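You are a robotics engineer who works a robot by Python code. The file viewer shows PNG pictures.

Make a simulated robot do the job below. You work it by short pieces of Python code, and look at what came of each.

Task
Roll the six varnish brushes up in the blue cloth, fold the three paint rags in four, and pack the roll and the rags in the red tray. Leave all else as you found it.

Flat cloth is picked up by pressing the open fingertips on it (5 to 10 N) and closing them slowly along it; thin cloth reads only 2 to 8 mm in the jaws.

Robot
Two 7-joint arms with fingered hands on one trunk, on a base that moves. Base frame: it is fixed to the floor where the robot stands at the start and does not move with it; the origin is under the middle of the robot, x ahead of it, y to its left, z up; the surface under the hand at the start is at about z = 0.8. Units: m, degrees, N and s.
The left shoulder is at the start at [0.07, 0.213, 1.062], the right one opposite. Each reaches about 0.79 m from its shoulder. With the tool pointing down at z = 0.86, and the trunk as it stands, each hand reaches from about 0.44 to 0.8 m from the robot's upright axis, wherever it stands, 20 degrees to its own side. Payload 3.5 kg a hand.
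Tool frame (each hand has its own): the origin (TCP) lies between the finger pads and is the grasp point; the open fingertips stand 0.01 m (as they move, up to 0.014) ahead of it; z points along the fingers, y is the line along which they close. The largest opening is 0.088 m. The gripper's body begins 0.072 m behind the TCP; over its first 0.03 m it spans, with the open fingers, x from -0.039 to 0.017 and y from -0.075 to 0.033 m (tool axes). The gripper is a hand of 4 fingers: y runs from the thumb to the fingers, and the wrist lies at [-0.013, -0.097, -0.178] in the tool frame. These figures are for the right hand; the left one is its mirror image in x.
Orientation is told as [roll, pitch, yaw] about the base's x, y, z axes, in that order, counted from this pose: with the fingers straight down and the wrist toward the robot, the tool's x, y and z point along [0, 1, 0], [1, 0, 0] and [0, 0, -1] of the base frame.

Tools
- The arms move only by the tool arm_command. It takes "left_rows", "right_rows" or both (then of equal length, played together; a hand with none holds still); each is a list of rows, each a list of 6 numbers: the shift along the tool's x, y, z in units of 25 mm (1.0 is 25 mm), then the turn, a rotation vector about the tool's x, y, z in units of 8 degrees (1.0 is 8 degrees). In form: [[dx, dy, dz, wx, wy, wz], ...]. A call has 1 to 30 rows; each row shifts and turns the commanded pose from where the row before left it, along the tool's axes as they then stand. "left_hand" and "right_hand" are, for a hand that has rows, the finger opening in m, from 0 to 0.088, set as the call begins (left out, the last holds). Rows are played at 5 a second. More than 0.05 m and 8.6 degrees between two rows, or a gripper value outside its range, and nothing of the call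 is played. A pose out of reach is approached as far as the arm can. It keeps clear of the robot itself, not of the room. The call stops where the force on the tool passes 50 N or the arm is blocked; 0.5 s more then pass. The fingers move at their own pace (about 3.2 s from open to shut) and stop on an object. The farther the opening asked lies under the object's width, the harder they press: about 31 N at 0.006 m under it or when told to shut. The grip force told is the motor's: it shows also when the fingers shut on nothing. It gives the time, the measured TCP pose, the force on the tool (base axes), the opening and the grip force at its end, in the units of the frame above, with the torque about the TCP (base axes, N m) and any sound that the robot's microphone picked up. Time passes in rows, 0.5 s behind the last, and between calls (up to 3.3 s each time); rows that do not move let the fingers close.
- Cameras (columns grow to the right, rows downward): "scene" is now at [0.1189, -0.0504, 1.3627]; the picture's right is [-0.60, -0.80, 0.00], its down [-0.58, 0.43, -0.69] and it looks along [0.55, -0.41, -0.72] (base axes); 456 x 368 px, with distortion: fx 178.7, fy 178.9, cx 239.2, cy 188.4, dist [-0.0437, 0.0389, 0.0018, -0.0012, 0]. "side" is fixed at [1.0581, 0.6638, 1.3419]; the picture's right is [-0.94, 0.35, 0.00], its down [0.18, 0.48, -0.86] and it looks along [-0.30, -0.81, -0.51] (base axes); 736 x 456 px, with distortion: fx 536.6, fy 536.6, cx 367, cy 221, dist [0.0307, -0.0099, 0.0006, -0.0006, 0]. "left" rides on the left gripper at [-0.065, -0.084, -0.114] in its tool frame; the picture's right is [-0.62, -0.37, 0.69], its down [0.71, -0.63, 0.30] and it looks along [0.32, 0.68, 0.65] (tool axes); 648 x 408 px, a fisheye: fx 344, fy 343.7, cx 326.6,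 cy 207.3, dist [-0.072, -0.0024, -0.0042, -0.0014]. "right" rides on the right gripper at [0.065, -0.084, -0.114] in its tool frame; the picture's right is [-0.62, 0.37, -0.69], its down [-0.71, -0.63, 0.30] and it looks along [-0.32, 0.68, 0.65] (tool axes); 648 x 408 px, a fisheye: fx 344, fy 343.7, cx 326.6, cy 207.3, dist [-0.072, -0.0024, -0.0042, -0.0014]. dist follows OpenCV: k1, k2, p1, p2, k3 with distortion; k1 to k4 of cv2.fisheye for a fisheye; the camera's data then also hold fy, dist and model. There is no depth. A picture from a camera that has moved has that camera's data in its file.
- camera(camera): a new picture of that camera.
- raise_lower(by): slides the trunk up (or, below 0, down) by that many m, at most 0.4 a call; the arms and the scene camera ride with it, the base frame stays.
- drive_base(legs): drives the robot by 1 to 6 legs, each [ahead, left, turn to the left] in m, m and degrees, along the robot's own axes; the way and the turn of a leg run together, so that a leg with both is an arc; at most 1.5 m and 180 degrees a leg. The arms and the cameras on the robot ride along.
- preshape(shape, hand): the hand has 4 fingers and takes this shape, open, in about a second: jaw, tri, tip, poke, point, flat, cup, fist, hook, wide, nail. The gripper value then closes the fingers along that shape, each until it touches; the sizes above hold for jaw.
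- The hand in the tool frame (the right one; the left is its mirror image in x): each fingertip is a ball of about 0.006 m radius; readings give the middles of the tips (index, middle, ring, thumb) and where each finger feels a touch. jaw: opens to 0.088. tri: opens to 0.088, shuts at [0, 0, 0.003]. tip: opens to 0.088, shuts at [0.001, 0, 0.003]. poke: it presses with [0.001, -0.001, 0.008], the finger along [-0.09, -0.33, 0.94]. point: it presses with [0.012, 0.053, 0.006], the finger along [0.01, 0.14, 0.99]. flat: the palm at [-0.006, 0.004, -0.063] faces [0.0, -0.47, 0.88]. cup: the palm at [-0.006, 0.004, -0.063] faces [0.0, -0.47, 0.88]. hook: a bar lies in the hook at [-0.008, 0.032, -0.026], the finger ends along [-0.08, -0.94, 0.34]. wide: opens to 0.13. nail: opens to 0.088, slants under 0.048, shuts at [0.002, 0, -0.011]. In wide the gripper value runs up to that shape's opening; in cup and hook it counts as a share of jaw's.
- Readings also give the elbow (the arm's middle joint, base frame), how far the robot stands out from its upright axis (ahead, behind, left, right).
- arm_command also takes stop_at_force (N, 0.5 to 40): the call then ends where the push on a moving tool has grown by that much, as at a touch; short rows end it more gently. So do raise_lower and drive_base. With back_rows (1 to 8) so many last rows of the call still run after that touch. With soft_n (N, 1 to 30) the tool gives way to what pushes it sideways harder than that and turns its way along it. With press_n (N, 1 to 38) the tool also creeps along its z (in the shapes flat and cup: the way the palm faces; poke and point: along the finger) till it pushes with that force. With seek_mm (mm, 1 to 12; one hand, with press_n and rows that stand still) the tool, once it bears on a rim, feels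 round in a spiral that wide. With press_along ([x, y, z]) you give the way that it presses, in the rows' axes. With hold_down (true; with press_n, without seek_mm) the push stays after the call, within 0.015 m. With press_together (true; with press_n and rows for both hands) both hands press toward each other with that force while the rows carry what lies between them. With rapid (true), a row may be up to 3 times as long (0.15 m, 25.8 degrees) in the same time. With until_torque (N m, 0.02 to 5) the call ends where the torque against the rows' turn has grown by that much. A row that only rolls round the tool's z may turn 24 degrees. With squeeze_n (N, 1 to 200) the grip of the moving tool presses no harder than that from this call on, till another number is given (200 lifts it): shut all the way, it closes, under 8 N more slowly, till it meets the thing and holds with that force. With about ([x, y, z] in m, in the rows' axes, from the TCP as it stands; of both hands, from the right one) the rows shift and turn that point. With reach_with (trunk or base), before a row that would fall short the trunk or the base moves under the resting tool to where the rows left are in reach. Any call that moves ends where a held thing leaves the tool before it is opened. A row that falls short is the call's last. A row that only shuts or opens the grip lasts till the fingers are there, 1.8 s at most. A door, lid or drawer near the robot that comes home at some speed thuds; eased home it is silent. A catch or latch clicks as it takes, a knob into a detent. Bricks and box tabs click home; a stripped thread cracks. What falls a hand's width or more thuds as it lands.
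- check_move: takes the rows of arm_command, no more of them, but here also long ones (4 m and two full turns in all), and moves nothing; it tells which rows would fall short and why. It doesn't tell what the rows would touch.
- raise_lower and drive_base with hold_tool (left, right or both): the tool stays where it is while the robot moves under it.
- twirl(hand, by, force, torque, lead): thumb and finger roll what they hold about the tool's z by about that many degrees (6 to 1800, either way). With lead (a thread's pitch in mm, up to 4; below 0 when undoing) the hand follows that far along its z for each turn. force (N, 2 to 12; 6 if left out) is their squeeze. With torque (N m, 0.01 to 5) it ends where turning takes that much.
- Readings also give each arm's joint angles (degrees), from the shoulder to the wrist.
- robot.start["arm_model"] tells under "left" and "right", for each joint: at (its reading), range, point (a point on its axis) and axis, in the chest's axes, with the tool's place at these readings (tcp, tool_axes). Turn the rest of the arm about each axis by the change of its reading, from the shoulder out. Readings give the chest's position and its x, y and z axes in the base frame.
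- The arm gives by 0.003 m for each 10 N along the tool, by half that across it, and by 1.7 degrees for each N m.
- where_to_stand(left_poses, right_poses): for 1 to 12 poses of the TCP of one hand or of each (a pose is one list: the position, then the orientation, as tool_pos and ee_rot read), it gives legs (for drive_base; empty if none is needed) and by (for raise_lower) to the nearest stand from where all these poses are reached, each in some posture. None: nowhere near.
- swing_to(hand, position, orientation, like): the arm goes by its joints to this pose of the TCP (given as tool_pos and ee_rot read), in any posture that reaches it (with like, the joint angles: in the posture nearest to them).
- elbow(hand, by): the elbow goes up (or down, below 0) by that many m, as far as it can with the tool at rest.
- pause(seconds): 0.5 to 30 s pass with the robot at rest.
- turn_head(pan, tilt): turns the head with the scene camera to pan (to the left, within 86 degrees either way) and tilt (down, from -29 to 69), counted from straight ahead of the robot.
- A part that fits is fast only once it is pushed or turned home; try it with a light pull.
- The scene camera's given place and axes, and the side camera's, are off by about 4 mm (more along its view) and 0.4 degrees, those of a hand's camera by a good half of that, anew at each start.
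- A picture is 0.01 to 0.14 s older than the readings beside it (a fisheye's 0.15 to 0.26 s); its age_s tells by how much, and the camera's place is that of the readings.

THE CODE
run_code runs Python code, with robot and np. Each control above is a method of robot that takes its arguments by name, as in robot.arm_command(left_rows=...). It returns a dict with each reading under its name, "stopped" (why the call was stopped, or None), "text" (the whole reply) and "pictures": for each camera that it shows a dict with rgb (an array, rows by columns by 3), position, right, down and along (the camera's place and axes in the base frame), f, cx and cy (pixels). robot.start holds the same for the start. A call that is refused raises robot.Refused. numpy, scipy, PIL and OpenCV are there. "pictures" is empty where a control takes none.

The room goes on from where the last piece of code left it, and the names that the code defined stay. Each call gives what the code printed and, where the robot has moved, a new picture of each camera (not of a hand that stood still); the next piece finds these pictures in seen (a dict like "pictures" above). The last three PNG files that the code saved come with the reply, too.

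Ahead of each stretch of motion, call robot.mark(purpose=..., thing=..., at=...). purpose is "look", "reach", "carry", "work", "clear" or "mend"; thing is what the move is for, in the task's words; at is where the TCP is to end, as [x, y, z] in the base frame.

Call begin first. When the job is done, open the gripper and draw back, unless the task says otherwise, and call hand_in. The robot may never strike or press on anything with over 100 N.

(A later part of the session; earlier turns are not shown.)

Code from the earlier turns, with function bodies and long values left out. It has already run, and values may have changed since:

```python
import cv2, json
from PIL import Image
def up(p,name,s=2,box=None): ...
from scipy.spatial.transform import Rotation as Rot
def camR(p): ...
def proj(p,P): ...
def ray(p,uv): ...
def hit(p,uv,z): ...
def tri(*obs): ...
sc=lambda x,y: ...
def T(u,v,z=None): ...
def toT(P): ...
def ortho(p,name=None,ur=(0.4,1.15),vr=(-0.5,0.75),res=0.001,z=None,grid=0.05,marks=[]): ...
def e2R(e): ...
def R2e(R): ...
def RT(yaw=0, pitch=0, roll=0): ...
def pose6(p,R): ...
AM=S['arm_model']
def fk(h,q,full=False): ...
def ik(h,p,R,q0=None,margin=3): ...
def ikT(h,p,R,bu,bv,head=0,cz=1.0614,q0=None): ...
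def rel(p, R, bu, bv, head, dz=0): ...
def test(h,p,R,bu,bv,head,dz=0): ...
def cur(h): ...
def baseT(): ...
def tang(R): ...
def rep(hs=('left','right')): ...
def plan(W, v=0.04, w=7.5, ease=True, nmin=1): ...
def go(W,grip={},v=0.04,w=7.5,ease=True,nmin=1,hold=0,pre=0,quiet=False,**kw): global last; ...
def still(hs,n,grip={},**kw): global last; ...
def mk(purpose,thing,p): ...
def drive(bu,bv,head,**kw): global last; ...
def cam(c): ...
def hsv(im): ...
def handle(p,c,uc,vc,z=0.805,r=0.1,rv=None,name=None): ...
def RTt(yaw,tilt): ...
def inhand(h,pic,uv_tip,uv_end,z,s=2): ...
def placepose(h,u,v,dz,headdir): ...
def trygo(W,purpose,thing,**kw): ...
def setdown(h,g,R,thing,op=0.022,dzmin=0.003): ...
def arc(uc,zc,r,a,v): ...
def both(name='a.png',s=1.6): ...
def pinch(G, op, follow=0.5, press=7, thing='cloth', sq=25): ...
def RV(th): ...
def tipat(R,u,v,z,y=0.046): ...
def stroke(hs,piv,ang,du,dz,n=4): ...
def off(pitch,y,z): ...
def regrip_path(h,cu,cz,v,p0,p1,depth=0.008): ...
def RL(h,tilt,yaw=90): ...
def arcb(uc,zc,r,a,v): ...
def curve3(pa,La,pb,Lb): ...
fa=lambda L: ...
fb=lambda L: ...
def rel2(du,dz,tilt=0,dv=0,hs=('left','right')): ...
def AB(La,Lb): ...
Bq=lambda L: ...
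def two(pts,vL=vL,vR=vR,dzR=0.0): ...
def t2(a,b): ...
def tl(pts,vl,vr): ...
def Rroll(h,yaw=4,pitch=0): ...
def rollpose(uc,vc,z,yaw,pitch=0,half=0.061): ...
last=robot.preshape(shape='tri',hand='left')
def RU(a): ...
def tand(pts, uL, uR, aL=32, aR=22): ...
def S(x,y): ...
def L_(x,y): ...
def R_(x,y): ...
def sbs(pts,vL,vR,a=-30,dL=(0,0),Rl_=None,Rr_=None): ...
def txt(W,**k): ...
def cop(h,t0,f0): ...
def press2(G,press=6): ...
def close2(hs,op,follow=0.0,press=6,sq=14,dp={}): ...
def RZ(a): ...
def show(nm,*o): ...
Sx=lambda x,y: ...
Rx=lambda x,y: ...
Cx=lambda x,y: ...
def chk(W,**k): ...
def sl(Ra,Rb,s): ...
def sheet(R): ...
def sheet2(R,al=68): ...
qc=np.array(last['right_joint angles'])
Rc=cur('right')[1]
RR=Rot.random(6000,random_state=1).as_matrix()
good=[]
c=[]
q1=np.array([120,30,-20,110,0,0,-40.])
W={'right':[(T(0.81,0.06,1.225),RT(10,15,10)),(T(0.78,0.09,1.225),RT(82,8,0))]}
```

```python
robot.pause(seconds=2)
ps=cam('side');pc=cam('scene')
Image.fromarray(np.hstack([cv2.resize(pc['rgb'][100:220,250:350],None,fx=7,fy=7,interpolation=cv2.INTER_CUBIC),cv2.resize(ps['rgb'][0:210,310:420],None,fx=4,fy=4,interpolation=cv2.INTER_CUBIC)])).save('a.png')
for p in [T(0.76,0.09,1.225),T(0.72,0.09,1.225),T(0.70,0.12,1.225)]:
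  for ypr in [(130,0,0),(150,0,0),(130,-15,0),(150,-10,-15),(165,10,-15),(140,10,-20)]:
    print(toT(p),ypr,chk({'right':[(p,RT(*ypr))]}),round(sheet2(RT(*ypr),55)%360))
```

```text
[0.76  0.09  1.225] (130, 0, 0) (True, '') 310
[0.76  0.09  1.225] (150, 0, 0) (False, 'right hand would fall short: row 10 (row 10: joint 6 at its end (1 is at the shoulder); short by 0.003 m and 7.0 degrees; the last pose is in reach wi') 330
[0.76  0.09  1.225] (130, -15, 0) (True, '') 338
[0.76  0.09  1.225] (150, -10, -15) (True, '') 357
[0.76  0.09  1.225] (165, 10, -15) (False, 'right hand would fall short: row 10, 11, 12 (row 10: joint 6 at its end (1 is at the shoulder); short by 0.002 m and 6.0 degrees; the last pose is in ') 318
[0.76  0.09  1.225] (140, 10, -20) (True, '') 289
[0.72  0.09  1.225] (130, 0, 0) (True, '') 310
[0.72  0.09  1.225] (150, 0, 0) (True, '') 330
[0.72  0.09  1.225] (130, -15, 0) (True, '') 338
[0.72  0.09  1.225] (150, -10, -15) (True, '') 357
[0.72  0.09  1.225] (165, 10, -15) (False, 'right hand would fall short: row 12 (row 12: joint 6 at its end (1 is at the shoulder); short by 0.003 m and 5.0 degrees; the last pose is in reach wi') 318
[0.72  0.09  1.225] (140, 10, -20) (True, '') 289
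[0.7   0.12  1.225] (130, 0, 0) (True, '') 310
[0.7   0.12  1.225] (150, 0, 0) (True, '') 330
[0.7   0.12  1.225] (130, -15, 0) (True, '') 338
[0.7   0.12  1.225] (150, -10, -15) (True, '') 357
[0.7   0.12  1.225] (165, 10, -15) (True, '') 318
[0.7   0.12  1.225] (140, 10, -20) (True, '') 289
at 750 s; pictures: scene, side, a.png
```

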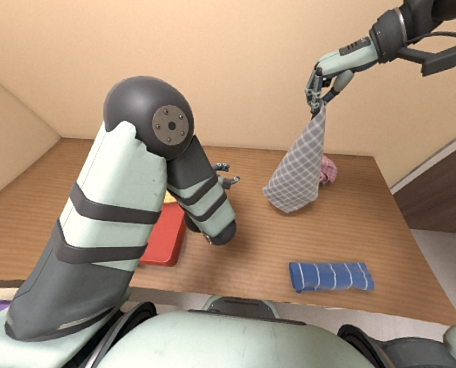

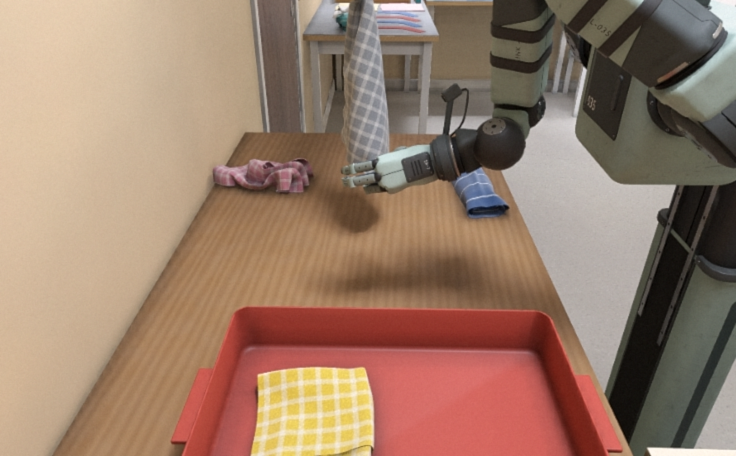

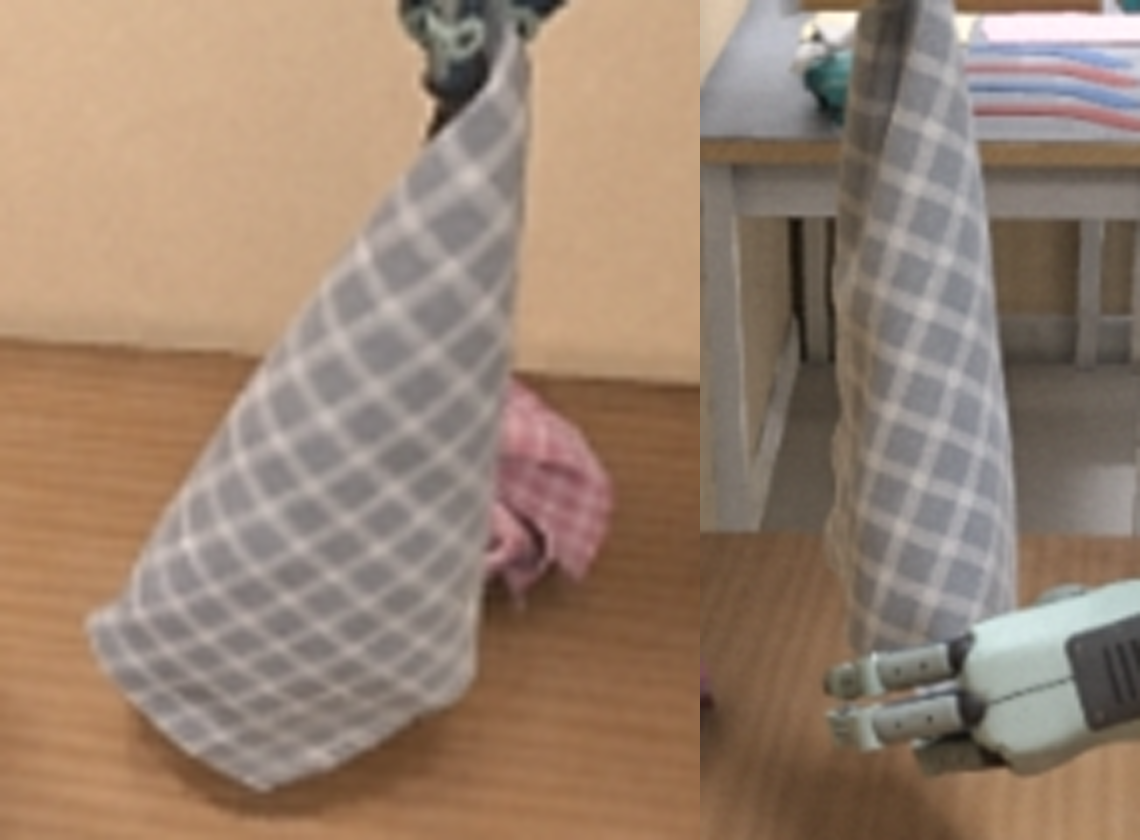

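```python
W={'right':[(T(0.75,0.09,1.225),RT(152,0,-10))]}
print(txt(W,w=6))
if trygo(W,'work','gray paint rag',w=6,hold=3):
    robot.pause(seconds=4)
    ps=cam('side');pc=cam('scene');pl=cam('left');pr=cam('right')
    both()
    Image.fromarray(np.hstack([cv2.resize(pc['rgb'][100:230,250:350],None,fx=7,fy=7,interpolation=cv2.INTER_CUBIC),cv2.resize(ps['rgb'][0:182,310:450],None,fx=5,fy=5,interpolation=cv2.INTER_CUBIC)])).save('b.png')
```

```text
12 rows: every row is in reach
R t 752.8 uvz [0.7499 0.0899 1.2254] ypr [152.2  -0.1 -10. ] F [0.2, 1.3, -0.3] gap 0.0 grip 13.9 q [138, 18, 43, 58, -8, -110, -116] {}
at 758 s; pictures: scene, right, side, a.png, b.png
```

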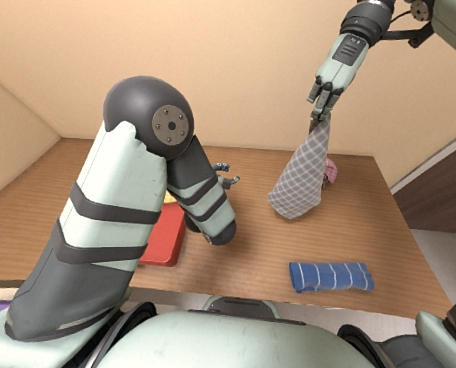

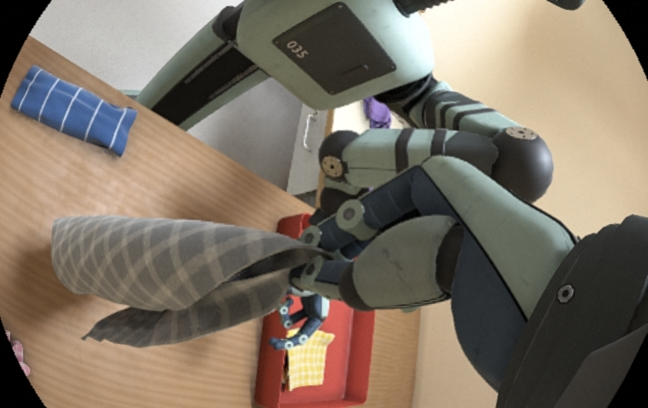

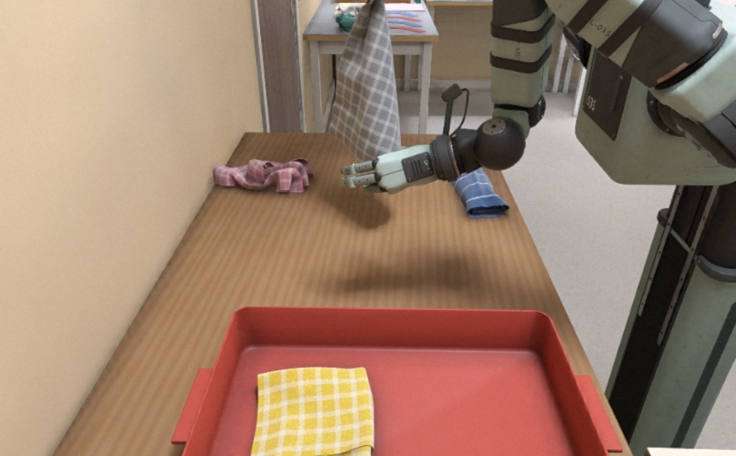

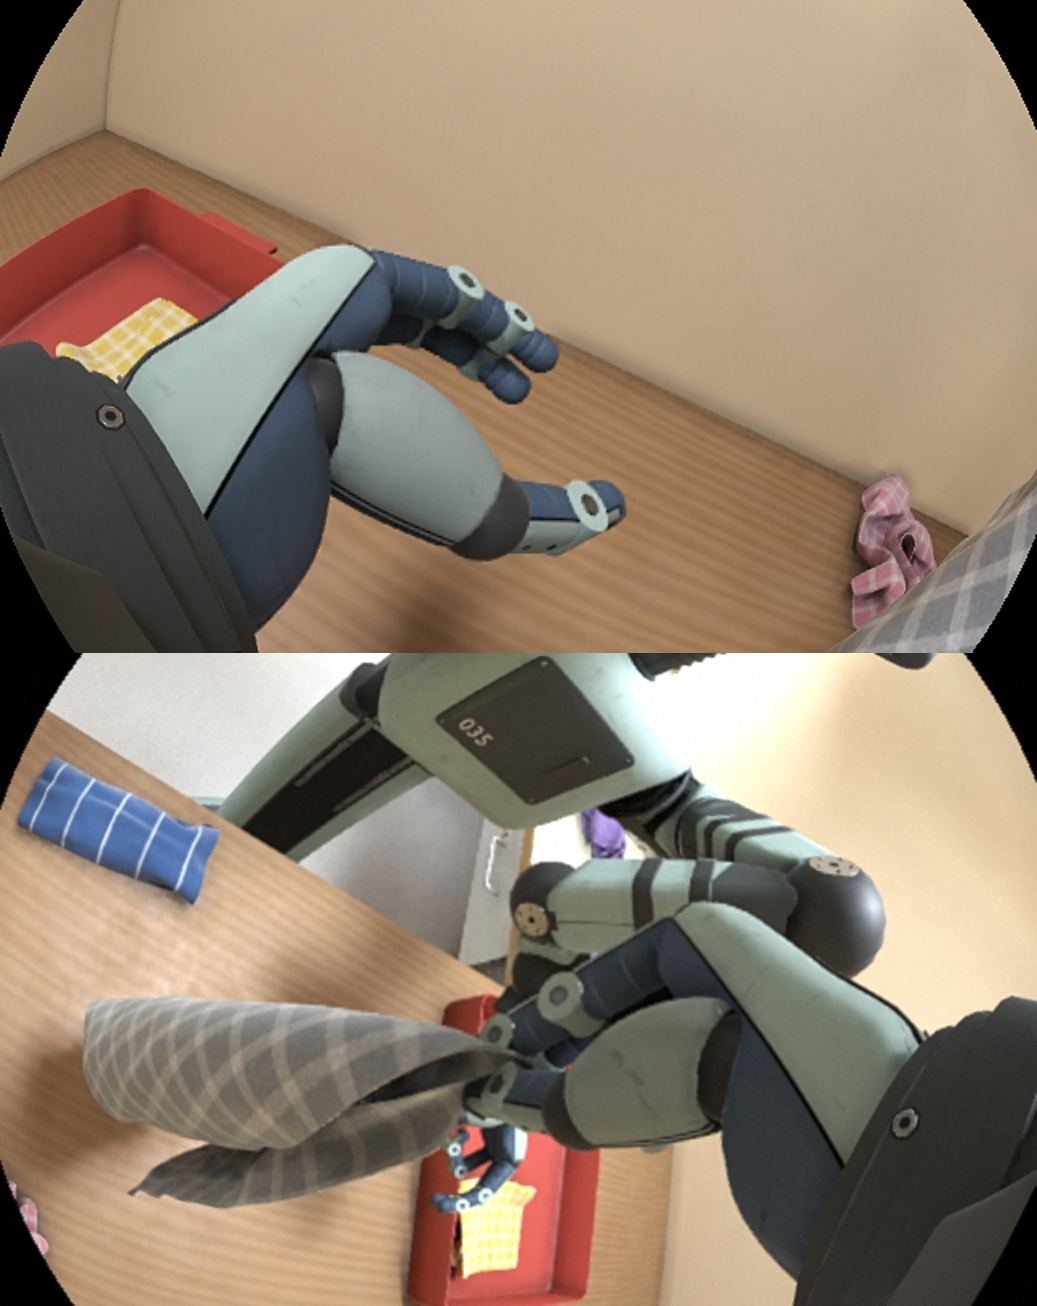

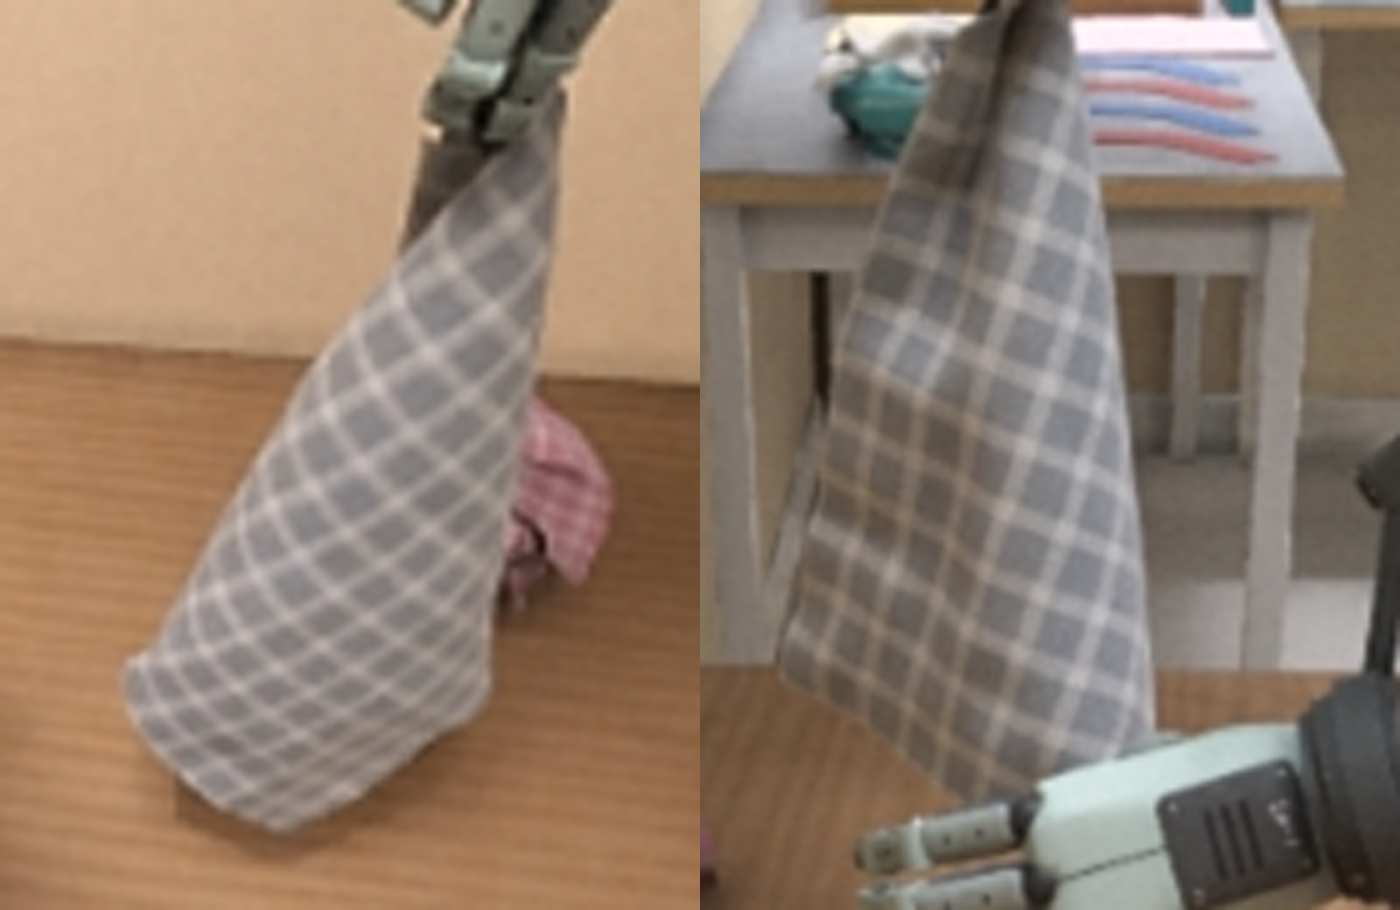

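```python
up(pr,'a.png',4,(40,200,330,370))
up(ps,'b.png',6,(315,0,415,170))
X=show('C1',(pr,R_(129,1194)),(ps,(326.5,134.5)))
```

```text
C1 [0.8359 0.0466 0.966 ] [0.0038 0.0038]
at 758 s; pictures: a.png, b.png
```

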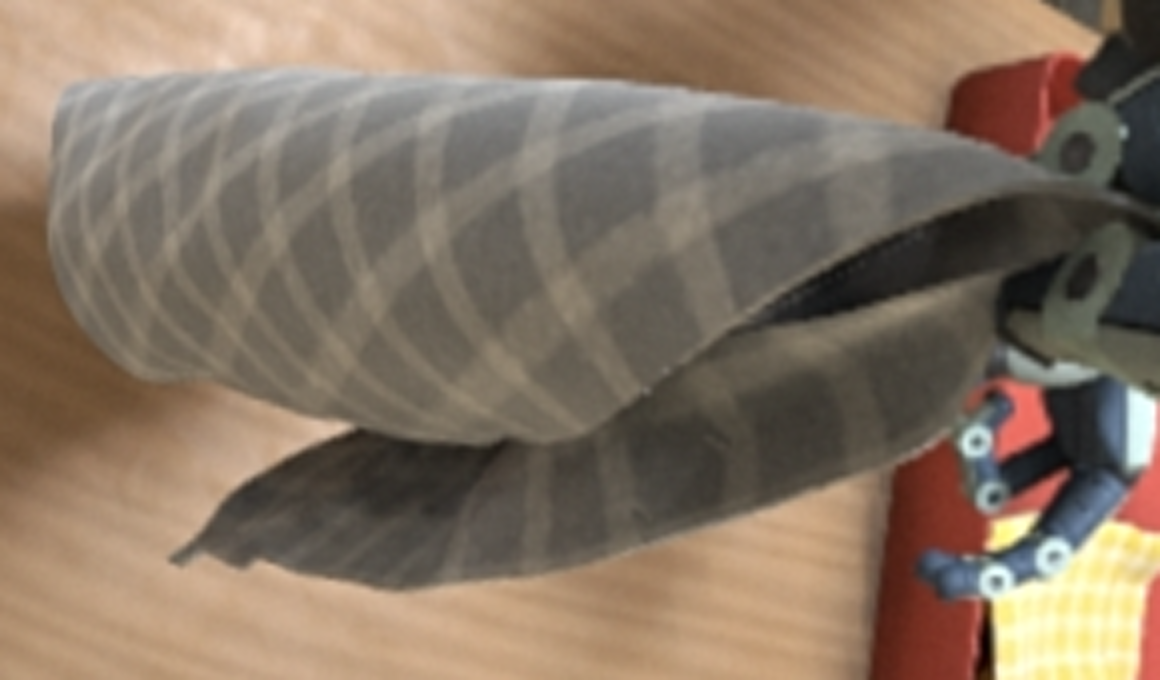

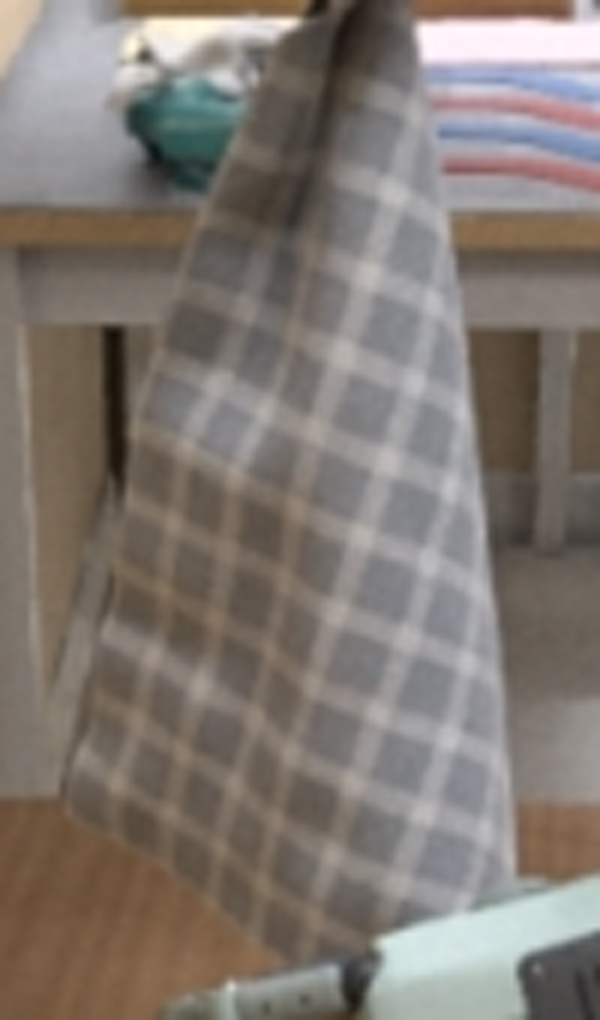

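```python
A=lambda x,y:(40+x/4,200+y/4);B=lambda x,y:(315+x/6,y/6)
print('bottom edge');curve3(pr,[A(170,562),A(200,535),A(230,492),A(290,455),A(355,430)],ps,[B(66,808),B(170,880),B(290,965),B(400,1030)])
print('side edge');curve3(pr,[A(205,553),A(255,562),A(390,588),A(550,570),A(750,512),A(900,462)],ps,[B(66,808),B(72,760),B(100,640),B(125,500),B(145,400),B(190,230),B(280,35)])
```

```text
bottom edge
side edge
at 758 s; pictures: none, as the robot has not moved
```

```python
np.set_printoptions(suppress=True,precision=4,linewidth=160)
print(curve3(pr,[A(170,562),A(200,535),A(230,492),A(290,455),A(355,430)],ps,[B(66,808),B(170,880),B(290,965),B(400,1030)]))
print(curve3(pr,[A(205,553),A(255,562),A(390,588),A(550,570),A(750,512),A(900,462)],ps,[B(66,808),B(72,760),B(100,640),B(125,500),B(145,400),B(190,230),B(280,35)]))
print(curve3(ps,[B(66,808),B(120,843),B(170,880),B(230,922),B(290,965)],pr,[A(170,562),A(200,535),A(230,492),A(290,455),A(355,430),A(450,400)]))
```

```text
[[0.8345 0.0494 0.9629 0.    ]
 [0.8248 0.0585 0.96   0.0001]
 [0.8102 0.0678 0.9531 0.0005]
 [0.7954 0.0856 0.9507 0.0002]
 [0.7819 0.1054 0.9492 0.0005]]
[[0.8139 0.0316 1.0873 0.    ]
 [0.8115 0.0393 1.0966 0.0001]
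 [0.8086 0.0623 1.1069 0.0002]
 [0.7964 0.072  1.1476 0.    ]
 [0.7816 0.0848 1.1781 0.0001]
 [0.7722 0.0928 1.1974 0.0002]]
[[0.8372 0.0489 0.9666 0.0032]
 [0.8231 0.0592 0.9596 0.0003]
 [0.8064 0.0726 0.9528 0.    ]
 [0.7868 0.0981 0.9499 0.0002]
 [0.7672 0.1313 0.9507 0.0003]]
at 758 s; pictures: none, as the robot has not moved
```

```python
Rr0=cur('right')[1];Rl0=cur('left')[1];ql=np.array(last['left_joint angles'])
off=np.array([0.826-0.75,0.057-0.09,0.973-1.225])
for (u,v) in [(0.70,0.13),(0.68,0.16),(0.66,0.18),(0.68,0.20),(0.64,0.15)]:
    print((u,v),chk({'right':[(T(u,v,1.225),Rr0)]}))
    g=T(u+off[0],v+off[1],1.225+off[2])
    for ypr in [(-133,0,0),(-120,10,0),(-133,15,10),(-115,15,10)]:
        for q0 in (np.array([120,30,20,80,0,-80,60.]),):
            q,e=ikT('left',g,RT(*ypr),0.275,0.211,0,1.148,q0)
            print('   ',ypr,q.round(),round(e,1))
print(robot.start['arm_model']['left']['at'],robot.start['arm_model']['left']['range'])
```

```text
(0.7, 0.13) (True, '')
    (-133, 0, 0) [100. -20.  65.  19.  81. -72. 169.] 54.9
    (-120, 10, 0) [ 94. -20.  67.   9.  81. -79. 169.] 63.5
    (-133, 15, 10) [ 95. -20.  66.  12.  81. -81. 169.] 24.7
    (-115, 15, 10) [ 91. -18.  90.   5.  81. -59. 169.] 47.7
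(0.68, 0.16) (True, '')
    (-133, 0, 0) [102. -20.  50.  23.  81. -88. 169.] 43.3
    (-120, 10, 0) [  95.  -20.   41.   13.   81. -105.  169.] 55.8
    (-133, 15, 10) [ 96. -20.  49.  15.  81. -98. 169.] 13.5
    (-115, 15, 10) [ 91. -20.  52.   5.  81. -98. 169.] 54.7
(0.66, 0.18) (True, '')
    (-133, 0, 0) [104. -20.  42.  27.  81. -96. 169.] 38.9
    (-120, 10, 0) [  97.  -20.   33.   18.   81. -112.  169.] 52.8
    (-133, 15, 10) [  98.  -20.   40.   18.   81. -107.  169.] 21.3
    (-115, 15, 10) [  91.  -20.   38.    8.   81. -112.  169.] 62.0
(0.68, 0.2) (True, '')
    (-133, 0, 0) [103. -20.  36.  24.  81. -99. 169.] 27.4
    (-120, 10, 0) [  97.  -19.   30.   16.   81. -112.  169.] 43.4
    (-133, 15, 10) [  98.  -16.   44.   20.   81. -102.  169.] 12.0
    (-115, 15, 10) [  91.  -18.   36.    7.   81. -112.  169.] 51.7
(0.64, 0.15) (True, '')
    (-133, 0, 0) [103. -20.  51.  29.  81. -89. 169.] 53.9
    (-120, 10, 0) [  97.  -20.   43.   20.   81. -106.  169.] 67.1
    (-133, 15, 10) [ 98. -20.  51.  21.  81. -98. 169.] 31.5
    (-115, 15, 10) [  92.  -20.   51.   11.   81. -101.  169.] 73.5
[138.46, -4.85, 57.23, 76.72, 59.32, -18.51, -6.97] [[-66.0, 170.0], [-23.0, 147.0], [-147.0, 147.0], [2.0, 144.0], [-84.0, 84.0], [-115.0, 115.0], [-172.0, 172.0]]
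at 759 s; pictures: scene, side
```

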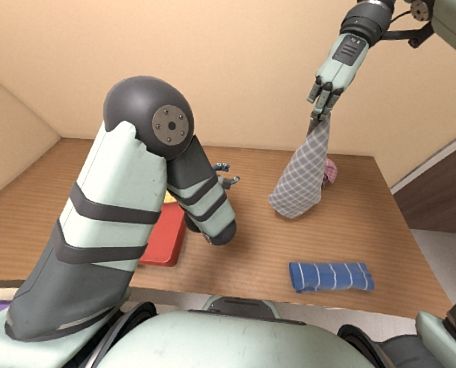

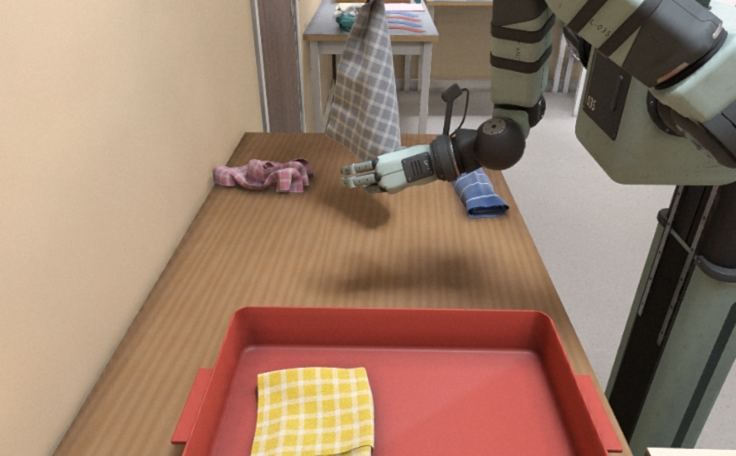

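```python
for (u,v) in [(0.70,0.13),(0.68,0.17),(0.66,0.20)]:
    g=T(u+off[0],v+off[1],1.225+off[2]);print((u,v),toT(g))
    for ypr in [(-133,0,0),(-120,10,0),(-133,15,10),(-133,15,-10),(-115,15,10)]:
        for q0 in (np.array([110,30,40,70,-10,-80,-100.]),np.array([110,30,-60,70,-10,80,-100.])):
            q,e=ikT('left',g,RT(*ypr),0.275,0.211,0,1.148,q0)
            print('   ',ypr,q.round(),round(e,1))
```

```text
(0.7, 0.13) [0.776 0.097 0.973]
    (-133, 0, 0) [106. -15.  41.  39.  -6. -80. -97.] 0.0
    (-133, 0, 0) [105. -15.  39.  38. -12. -80. -93.] 0.0
    (-120, 10, 0) [106.  -5.  48.  51.  -5. -68. -92.] 0.0
    (-120, 10, 0) [105.  -6.  41.  49. -23. -68. -78.] 0.0
    (-133, 15, 10) [ 102.   -3.   50.   49.  -11.  -72. -102.] 0.0
    (-133, 15, 10) [101.  -4.  46.  47. -24. -72. -92.] 0.0
    (-133, 15, -10) [  91.  -20.   48.   12.   -0. -101.  -99.] 16.9
    (-133, 15, -10) [  91.  -20.   48.   12.   -0. -101.  -99.] 16.9
    (-115, 15, 10) [109.   5.  50.  70.  -7. -47. -95.] 0.0
    (-115, 15, 10) [113.  -4.  27.  65. -42. -42. -71.] 0.0
(0.68, 0.17) [0.756 0.137 0.973]
    (-133, 0, 0) [ 114.   -6.   40.   60.   -7.  -71. -100.] 0.0
    (-133, 0, 0) [114.  -8.  32.  57. -27. -71. -84.] 0.0
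    (-120, 10, 0) [111.   4.  47.  67.  -5. -62. -94.] 0.0
    (-120, 10, 0) [113.  -1.  31.  63. -36. -60. -72.] 0.0
    (-133, 15, 10) [ 108.    5.   47.   65.  -13.  -66. -104.] 0.0
    (-133, 15, 10) [108.   1.  35.  60. -42. -64. -83.] 0.0
    (-133, 15, -10) [ 97. -10.  49.  31.  -4. -97. -97.] 0.0
    (-133, 15, -10) [ 97. -10.  49.  31.  -2. -97. -99.] 0.0
    (-115, 15, 10) [113.  12.  47.  82.  -8. -44. -98.] 0.0
    (-115, 15, 10) [120.  -3.  17.  76. -52. -36. -71.] 0.0
(0.66, 0.2) [0.736 0.167 0.973]
    (-133, 0, 0) [ 119.   -0.   39.   73.   -5.  -66. -103.] 0.0
    (-133, 0, 0) [120.  -6.  24.  68. -40. -64. -79.] 0.0
    (-120, 10, 0) [115.  10.  45.  78.  -5. -58. -96.] 0.0
    (-120, 10, 0) [119.  -1.  21.  72. -48. -53. -68.] 0.0
    (-133, 15, 10) [ 112.   11.   44.   76.  -13.  -62. -106.] 0.0
    (-133, 15, 10) [114.   3.  26.  70. -49. -58. -82.] 0.0
    (-133, 15, -10) [104.  -0.  48.  52.  -7. -87. -96.] 0.0
    (-133, 15, -10) [104.  -0.  47.  52. -11. -87. -93.] 0.0
    (-115, 15, 10) [ 116.   18.   45.   91.   -7.  -41. -100.] 0.0
    (-115, 15, 10) [124.  -0.  13.  86. -52. -33. -76.] 0.0
at 759 s; pictures: none, as the robot has not moved
```

```python
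def pts(h,q,bu=None,bv=None,head=None,cz=None):
    m=AM[h];P=np.array(m['point'],float).copy();Ax=np.array(m['axis'],float).copy();tcp=np.array(m['tcp'],float)
    for i in range(7):
        Rr=Rot.from_rotvec(Ax[i]*np.radians(q[i]-m['at'][i]))
        P[i+1:]=P[i]+Rr.apply(P[i+1:]-P[i]) if i<6 else P[i+1:]
        if i<6: Ax[i+1:]=Rr.apply(Ax[i+1:])
        tcp=P[i]+Rr.apply(tcp-P[i])
    Rb=Rot.from_euler('z',head,degrees=True)
    return Rb.apply(np.vstack([P,tcp]))+np.array([bu,bv,cz])
print(pts('left',[113,0,42,64,-8,-66,-98],0.275,0.211,0,1.148).round(3))
print(pts('left',ql,0.275,0.211,0,1.148).round(3))
Rc1=RT(-130,8,5)
W={'left':[(T(0.80,0.33,1.02),RT(-10,10,-25)),(T(0.83,0.27,1.03),RT(-80,8,-5)),(T(0.815,0.16,1.02),Rc1)],
   'right':[(T(0.735,0.105,1.225),Rr0),(T(0.70,0.145,1.225),Rr0),(T(0.68,0.17,1.225),Rr0)]}
print(txt(W,w=8.2))
```

```text
[[0.342 0.358 1.148]
 [0.342 0.425 1.148]
 [0.424 0.426 1.183]
 [0.622 0.406 1.244]
 [0.79  0.281 1.165]
 [0.835 0.231 1.14 ]
 [0.813 0.2   1.099]
 [0.761 0.145 0.972]]
[[0.342 0.358 1.148]
 [0.342 0.425 1.148]
 [0.407 0.403 1.203]
 [0.572 0.335 1.312]
 [0.538 0.273 1.1  ]
 [0.573 0.326 1.067]
 [0.625 0.322 1.048]
 [0.759 0.277 1.004]]
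26 rows: left hand would fall short: row 26 (row 26: the arm would meet the robot's body; short by 0.007 m and 3.0 degrees; another posture of the arm reaches the last pose; with reach_with the robot looks for a place from which the rows are in reach)
at 759 s; pictures: scene, side
```

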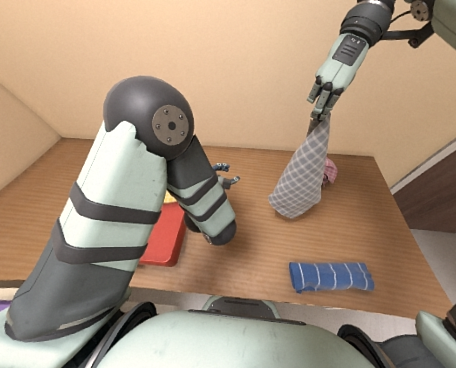

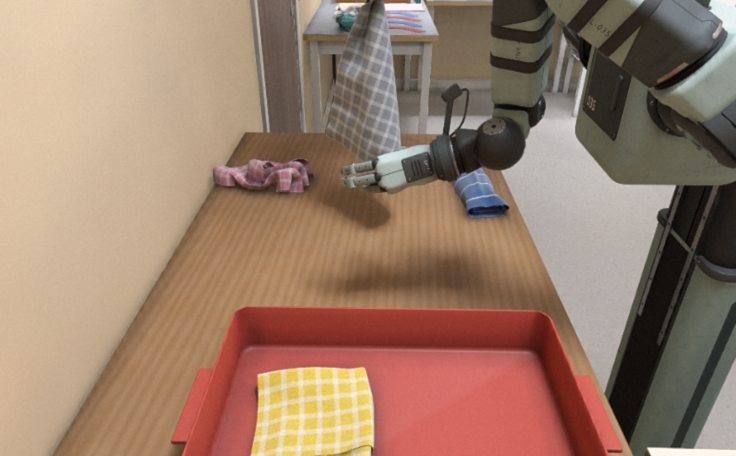

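```python
def rows_long(h,L):
    p,R=cur(h);out=[]
    for q,S in L:
        out.append([float(x) for x in np.r_[R.T@(q-p)/0.025,np.degrees(Rot.from_matrix(R.T@S).as_rotvec())/8]]);p,R=q,S
    return out
def chkl(W):
    r=robot.check_move(**{h+'_rows':rows_long(h,L) for h,L in W.items()})
    t=r['text'];return ('fall short' not in t and 'every row' in t), ' | '.join(l[:200] for l in t.split('\n') if 'fall short' in l)
for (u,v) in [(0.665,0.20),(0.65,0.21),(0.665,0.23)]:
  for Rc1 in [RT(-130,8,5),RT(-122,10,8)]:
    g=np.array([u,v,1.225])+off
    W={'left':[(T(0.80,0.35,1.02),RT(-10,10,-25)),(T(0.82,0.30,1.03),RT(-80,8,-5)),(T(*(g+[0.05,0.02,0.045])),Rc1),(T(*(g+[0.026,-0.026,0.03])),Rc1),(T(*g),Rc1)],
       'right':[(T(0.735,0.105,1.225),Rr0),(T(0.69,0.16,1.225),Rr0)]+[(T(u,v,1.225),Rr0)]*3}
    print(u,v,tang(Rc1).round(),chkl(W))
```

```text
0.665 0.2 [-130.    8.    5.] (True, '')
0.665 0.2 [-122.   10.    8.] (True, '')
0.65 0.21 [-130.    8.    5.] (True, '')
0.65 0.21 [-122.   10.    8.] (True, '')
0.665 0.23 [-130.    8.    5.] (True, '')
0.665 0.23 [-122.   10.    8.] (True, '')
at 759 s; pictures: scene, side
```

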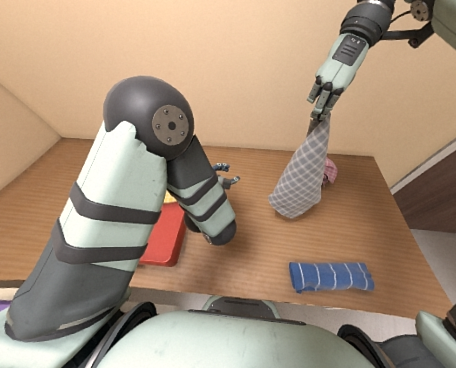

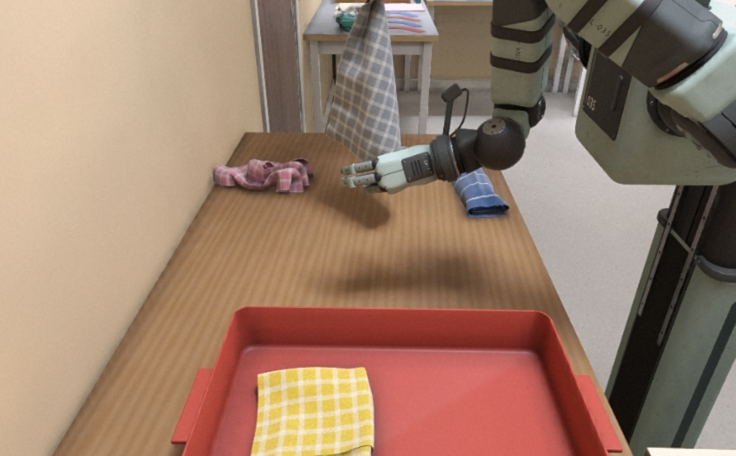

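```python
Rc1=RT(-126,9,6);u,v=0.665,0.20;g=np.array([u,v,1.225])+off
W={'left':[(T(0.80,0.35,1.02),RT(-10,10,-25)),(T(0.825,0.30,1.03),RT(-80,8,-5)),(T(*(g+[0.058,0.015,0.04])),Rc1)],
   'right':[(T(0.735,0.105,1.225),Rr0),(T(0.69,0.165,1.225),Rr0),(T(u,v,1.225),Rr0)]}
if trygo(W,'reach','gray paint rag',w=8.2,grip={'left':0.032}):
    robot.pause(seconds=3)
    ps=cam('side');pc=cam('scene');pl=cam('left');pr=cam('right')
    both();up(ps,'b.png',4,(280,0,480,220));up(pc,'c.png',5,(150,90,350,270))
```

```text
L t 764.4 uvz [0.799  0.1828 1.0127] ypr [-125.9    8.6    6. ] F [-0.8, -0.2, -0.9] gap 0.0316 grip 0.1 q [112, 3, 31, 53, -48, -71, -70] {}
R t 764.4 uvz [0.6656 0.2011 1.2242] ypr [152.2  -0.2  -9.9] F [0.6, 1.0, -0.3] gap 0.0 grip 14.3 q [144, 17, 56, 80, -2, -92, -105] {}
at 768 s; pictures: scene, right, left, side, a.png, b.png, c.png
```

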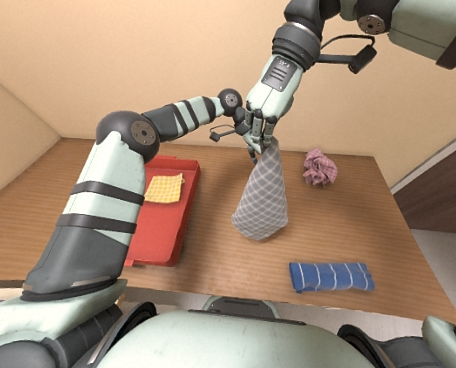

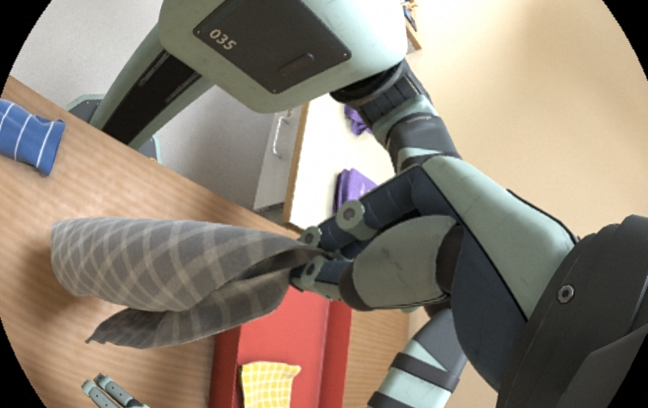

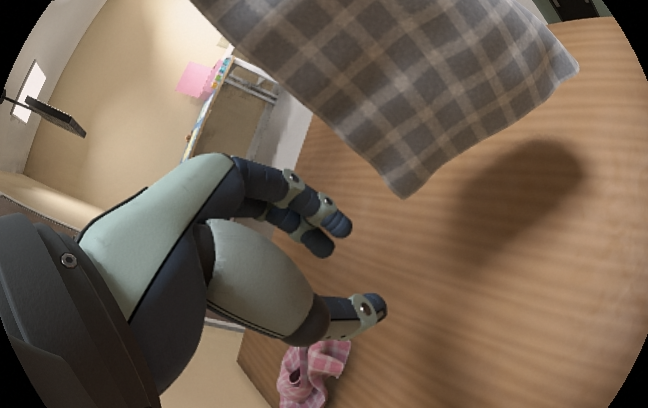

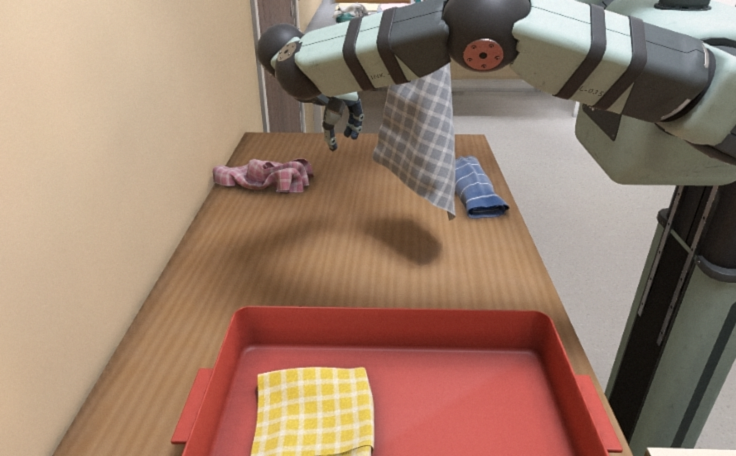

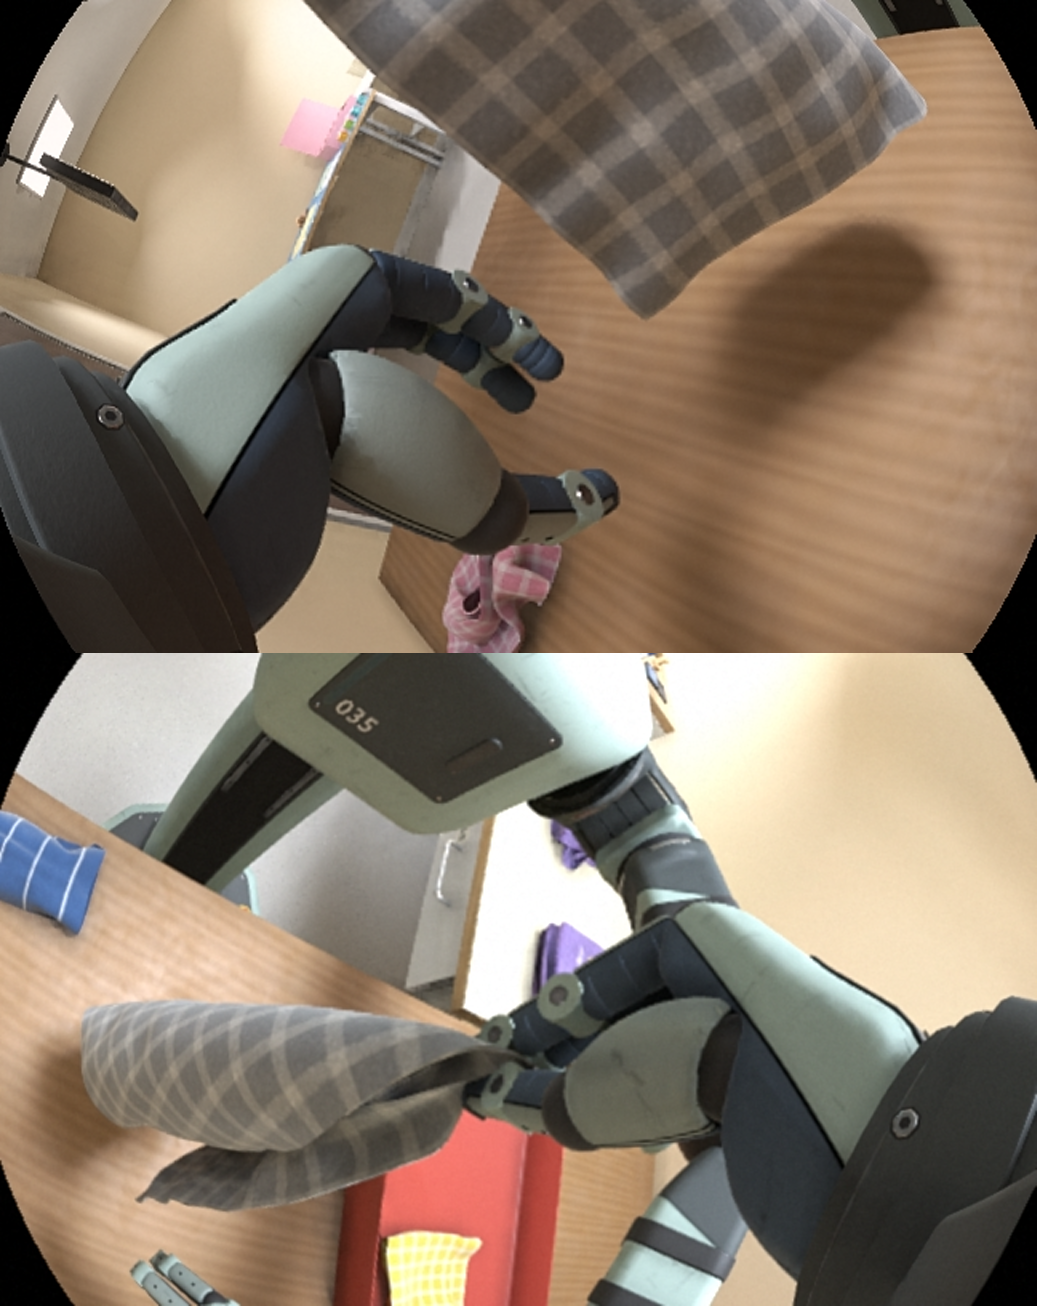

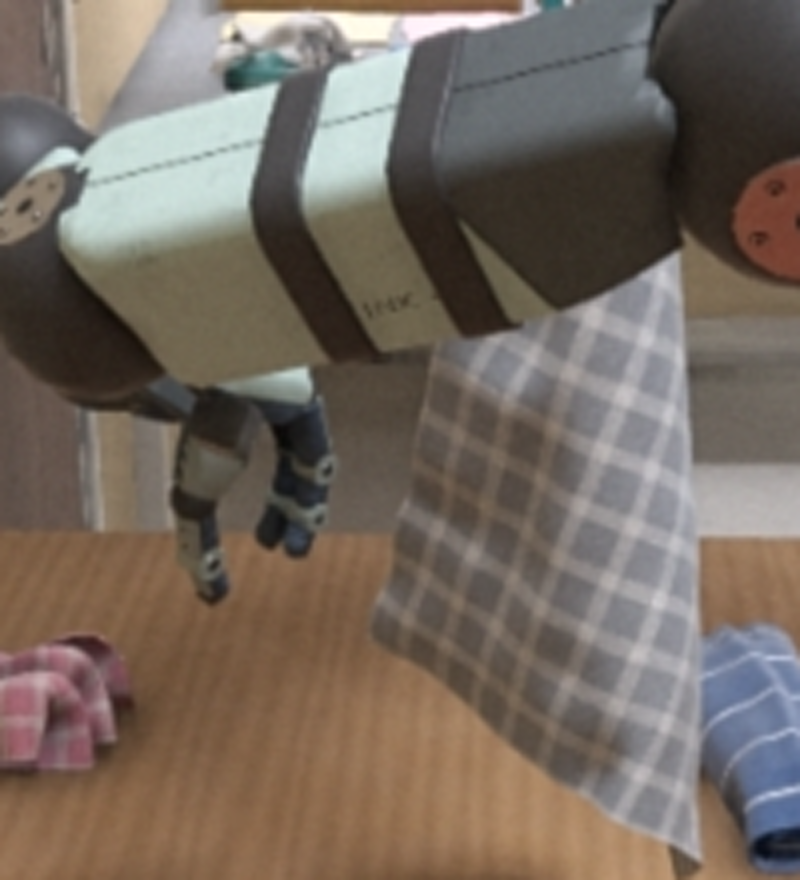

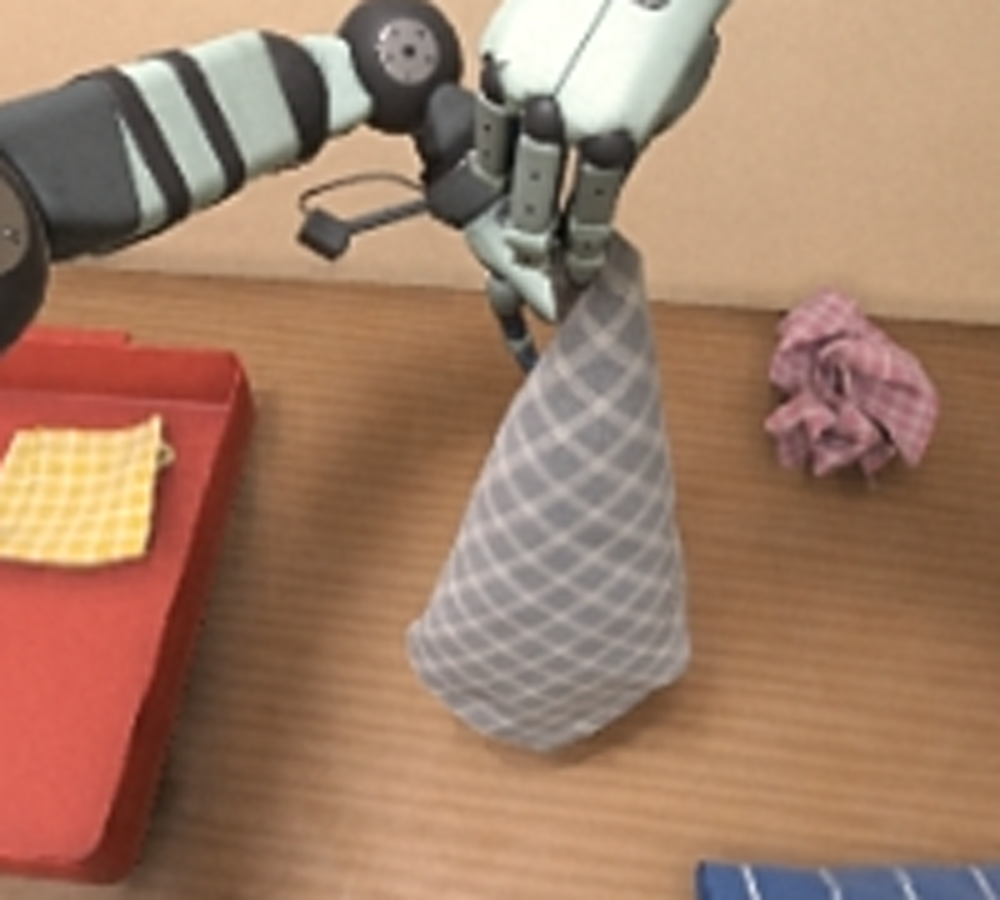

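```python
a=(pl,L_(644,319));b=(pr,R_(136,1201));c=(ps,(280+373/4,634/4))
X1=show('L-R',a,b);X2=show('L-S',a,c);X3=show('R-S',b,c);X=show('all',a,b,c)
p,R=cur('left')
for X_ in (X1,X2,X3,X): print(R.T@(X_-p))
S=lambda x,y:(280+x/4,y/4)
print(curve3(pl,[L_(598,263),L_(540,210),L_(440,125),L_(380,72)],ps,[S(373,634),S(375,605),S(395,530),S(410,490),S(435,345),S(460,220)]))
print(curve3(pl,[L_(598,263),L_(540,210),L_(440,125),L_(380,72)],pr,[R_(136,1201),R_(148,1196),R_(160,1201),R_(172,1199),R_(200,1204),R_(240,1210),R_(300,1203),R_(400,1172)]))
print(curve3(pl,[L_(670,300),L_(700,272),L_(760,228),L_(820,195)],pr,[R_(136,1201),R_(150,1184),R_(162,1169),R_(200,1150),R_(230,1140)]))
# where the right camera sees the left fingertips
for k,t in enumerate(last['left_fingertips']): print(k,t)
```

```text
L-R [0.7498 0.1618 0.9696] [0.0003 0.0003]
L-S [0.7496 0.1601 0.9681] [0. 0.]
R-S [0.7496 0.162  0.969 ] [0. 0.]
all [0.7497 0.1618 0.9692] [0.0005 0.0003 0.0003]
[-0.0326  0.0389  0.0463]
[-0.0319  0.0401  0.0481]
[-0.033   0.0387  0.0469]
[-0.0327  0.0389  0.0467]
[[0.7441 0.1741 1.0059 0.0003]
 [0.737  0.1725 1.031  0.0001]
 [0.7299 0.1767 1.071  0.0005]
 [0.7265 0.1822 1.0935 0.0009]]
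[[0.7401 0.1638 0.9986 0.0001]
 [0.7353 0.1687 1.0288 0.    ]
 [0.728  0.1732 1.0695 0.    ]
 [0.7244 0.1793 1.0924 0.0002]]
[[0.7409 0.1687 0.9656 0.0002]
 [0.7287 0.1772 0.9622 0.    ]
 [0.71   0.1987 0.9582 0.0004]
 [0.6959 0.2206 0.9531 0.0001]]
0 [-0.0079, 0.0223, 0.0031]
1 [0.0069, 0.022, 0.0029]
2 [0.02, -0.0064, -0.0463]
3 [0.0003, -0.023, 0.0031]
at 768 s; pictures: none, as the robot has not moved
```

```python
Rc1=cur('left')[1]
W={'left':[(T(0.772,0.147,0.996),Rc1),(T(0.7375,0.1708,0.9815),Rc1)]}
if trygo(W,'reach','gray paint rag',v=np.array([0.018,0.011]),hold=1):
    pl0=cam('left')
    still(['left'],7,grip={'left':0},squeeze_n=14)
    ps=cam('side');pc=cam('scene');pl=cam('left');pr=cam('right')
    both();up(pl0,'b.png',3,(220,100,520,400))
```

```text
L t 769.6 uvz [0.7373 0.1706 0.9817] ypr [-125.7    8.7    6. ] F [-0.7, -0.3, -0.9] gap 0.0316 grip 0.1 q [124, -2, 18, 78, -51, -50, -76] {}
L t 772.8 uvz [0.7372 0.1706 0.9817] ypr [-125.7    8.7    6. ] F [-0.8, -0.3, -0.6] gap 0.0 grip 2.7 q [124, -2, 18, 78, -51, -50, -76] {}
at 773 s; pictures: scene, left, side, a.png, b.png
```

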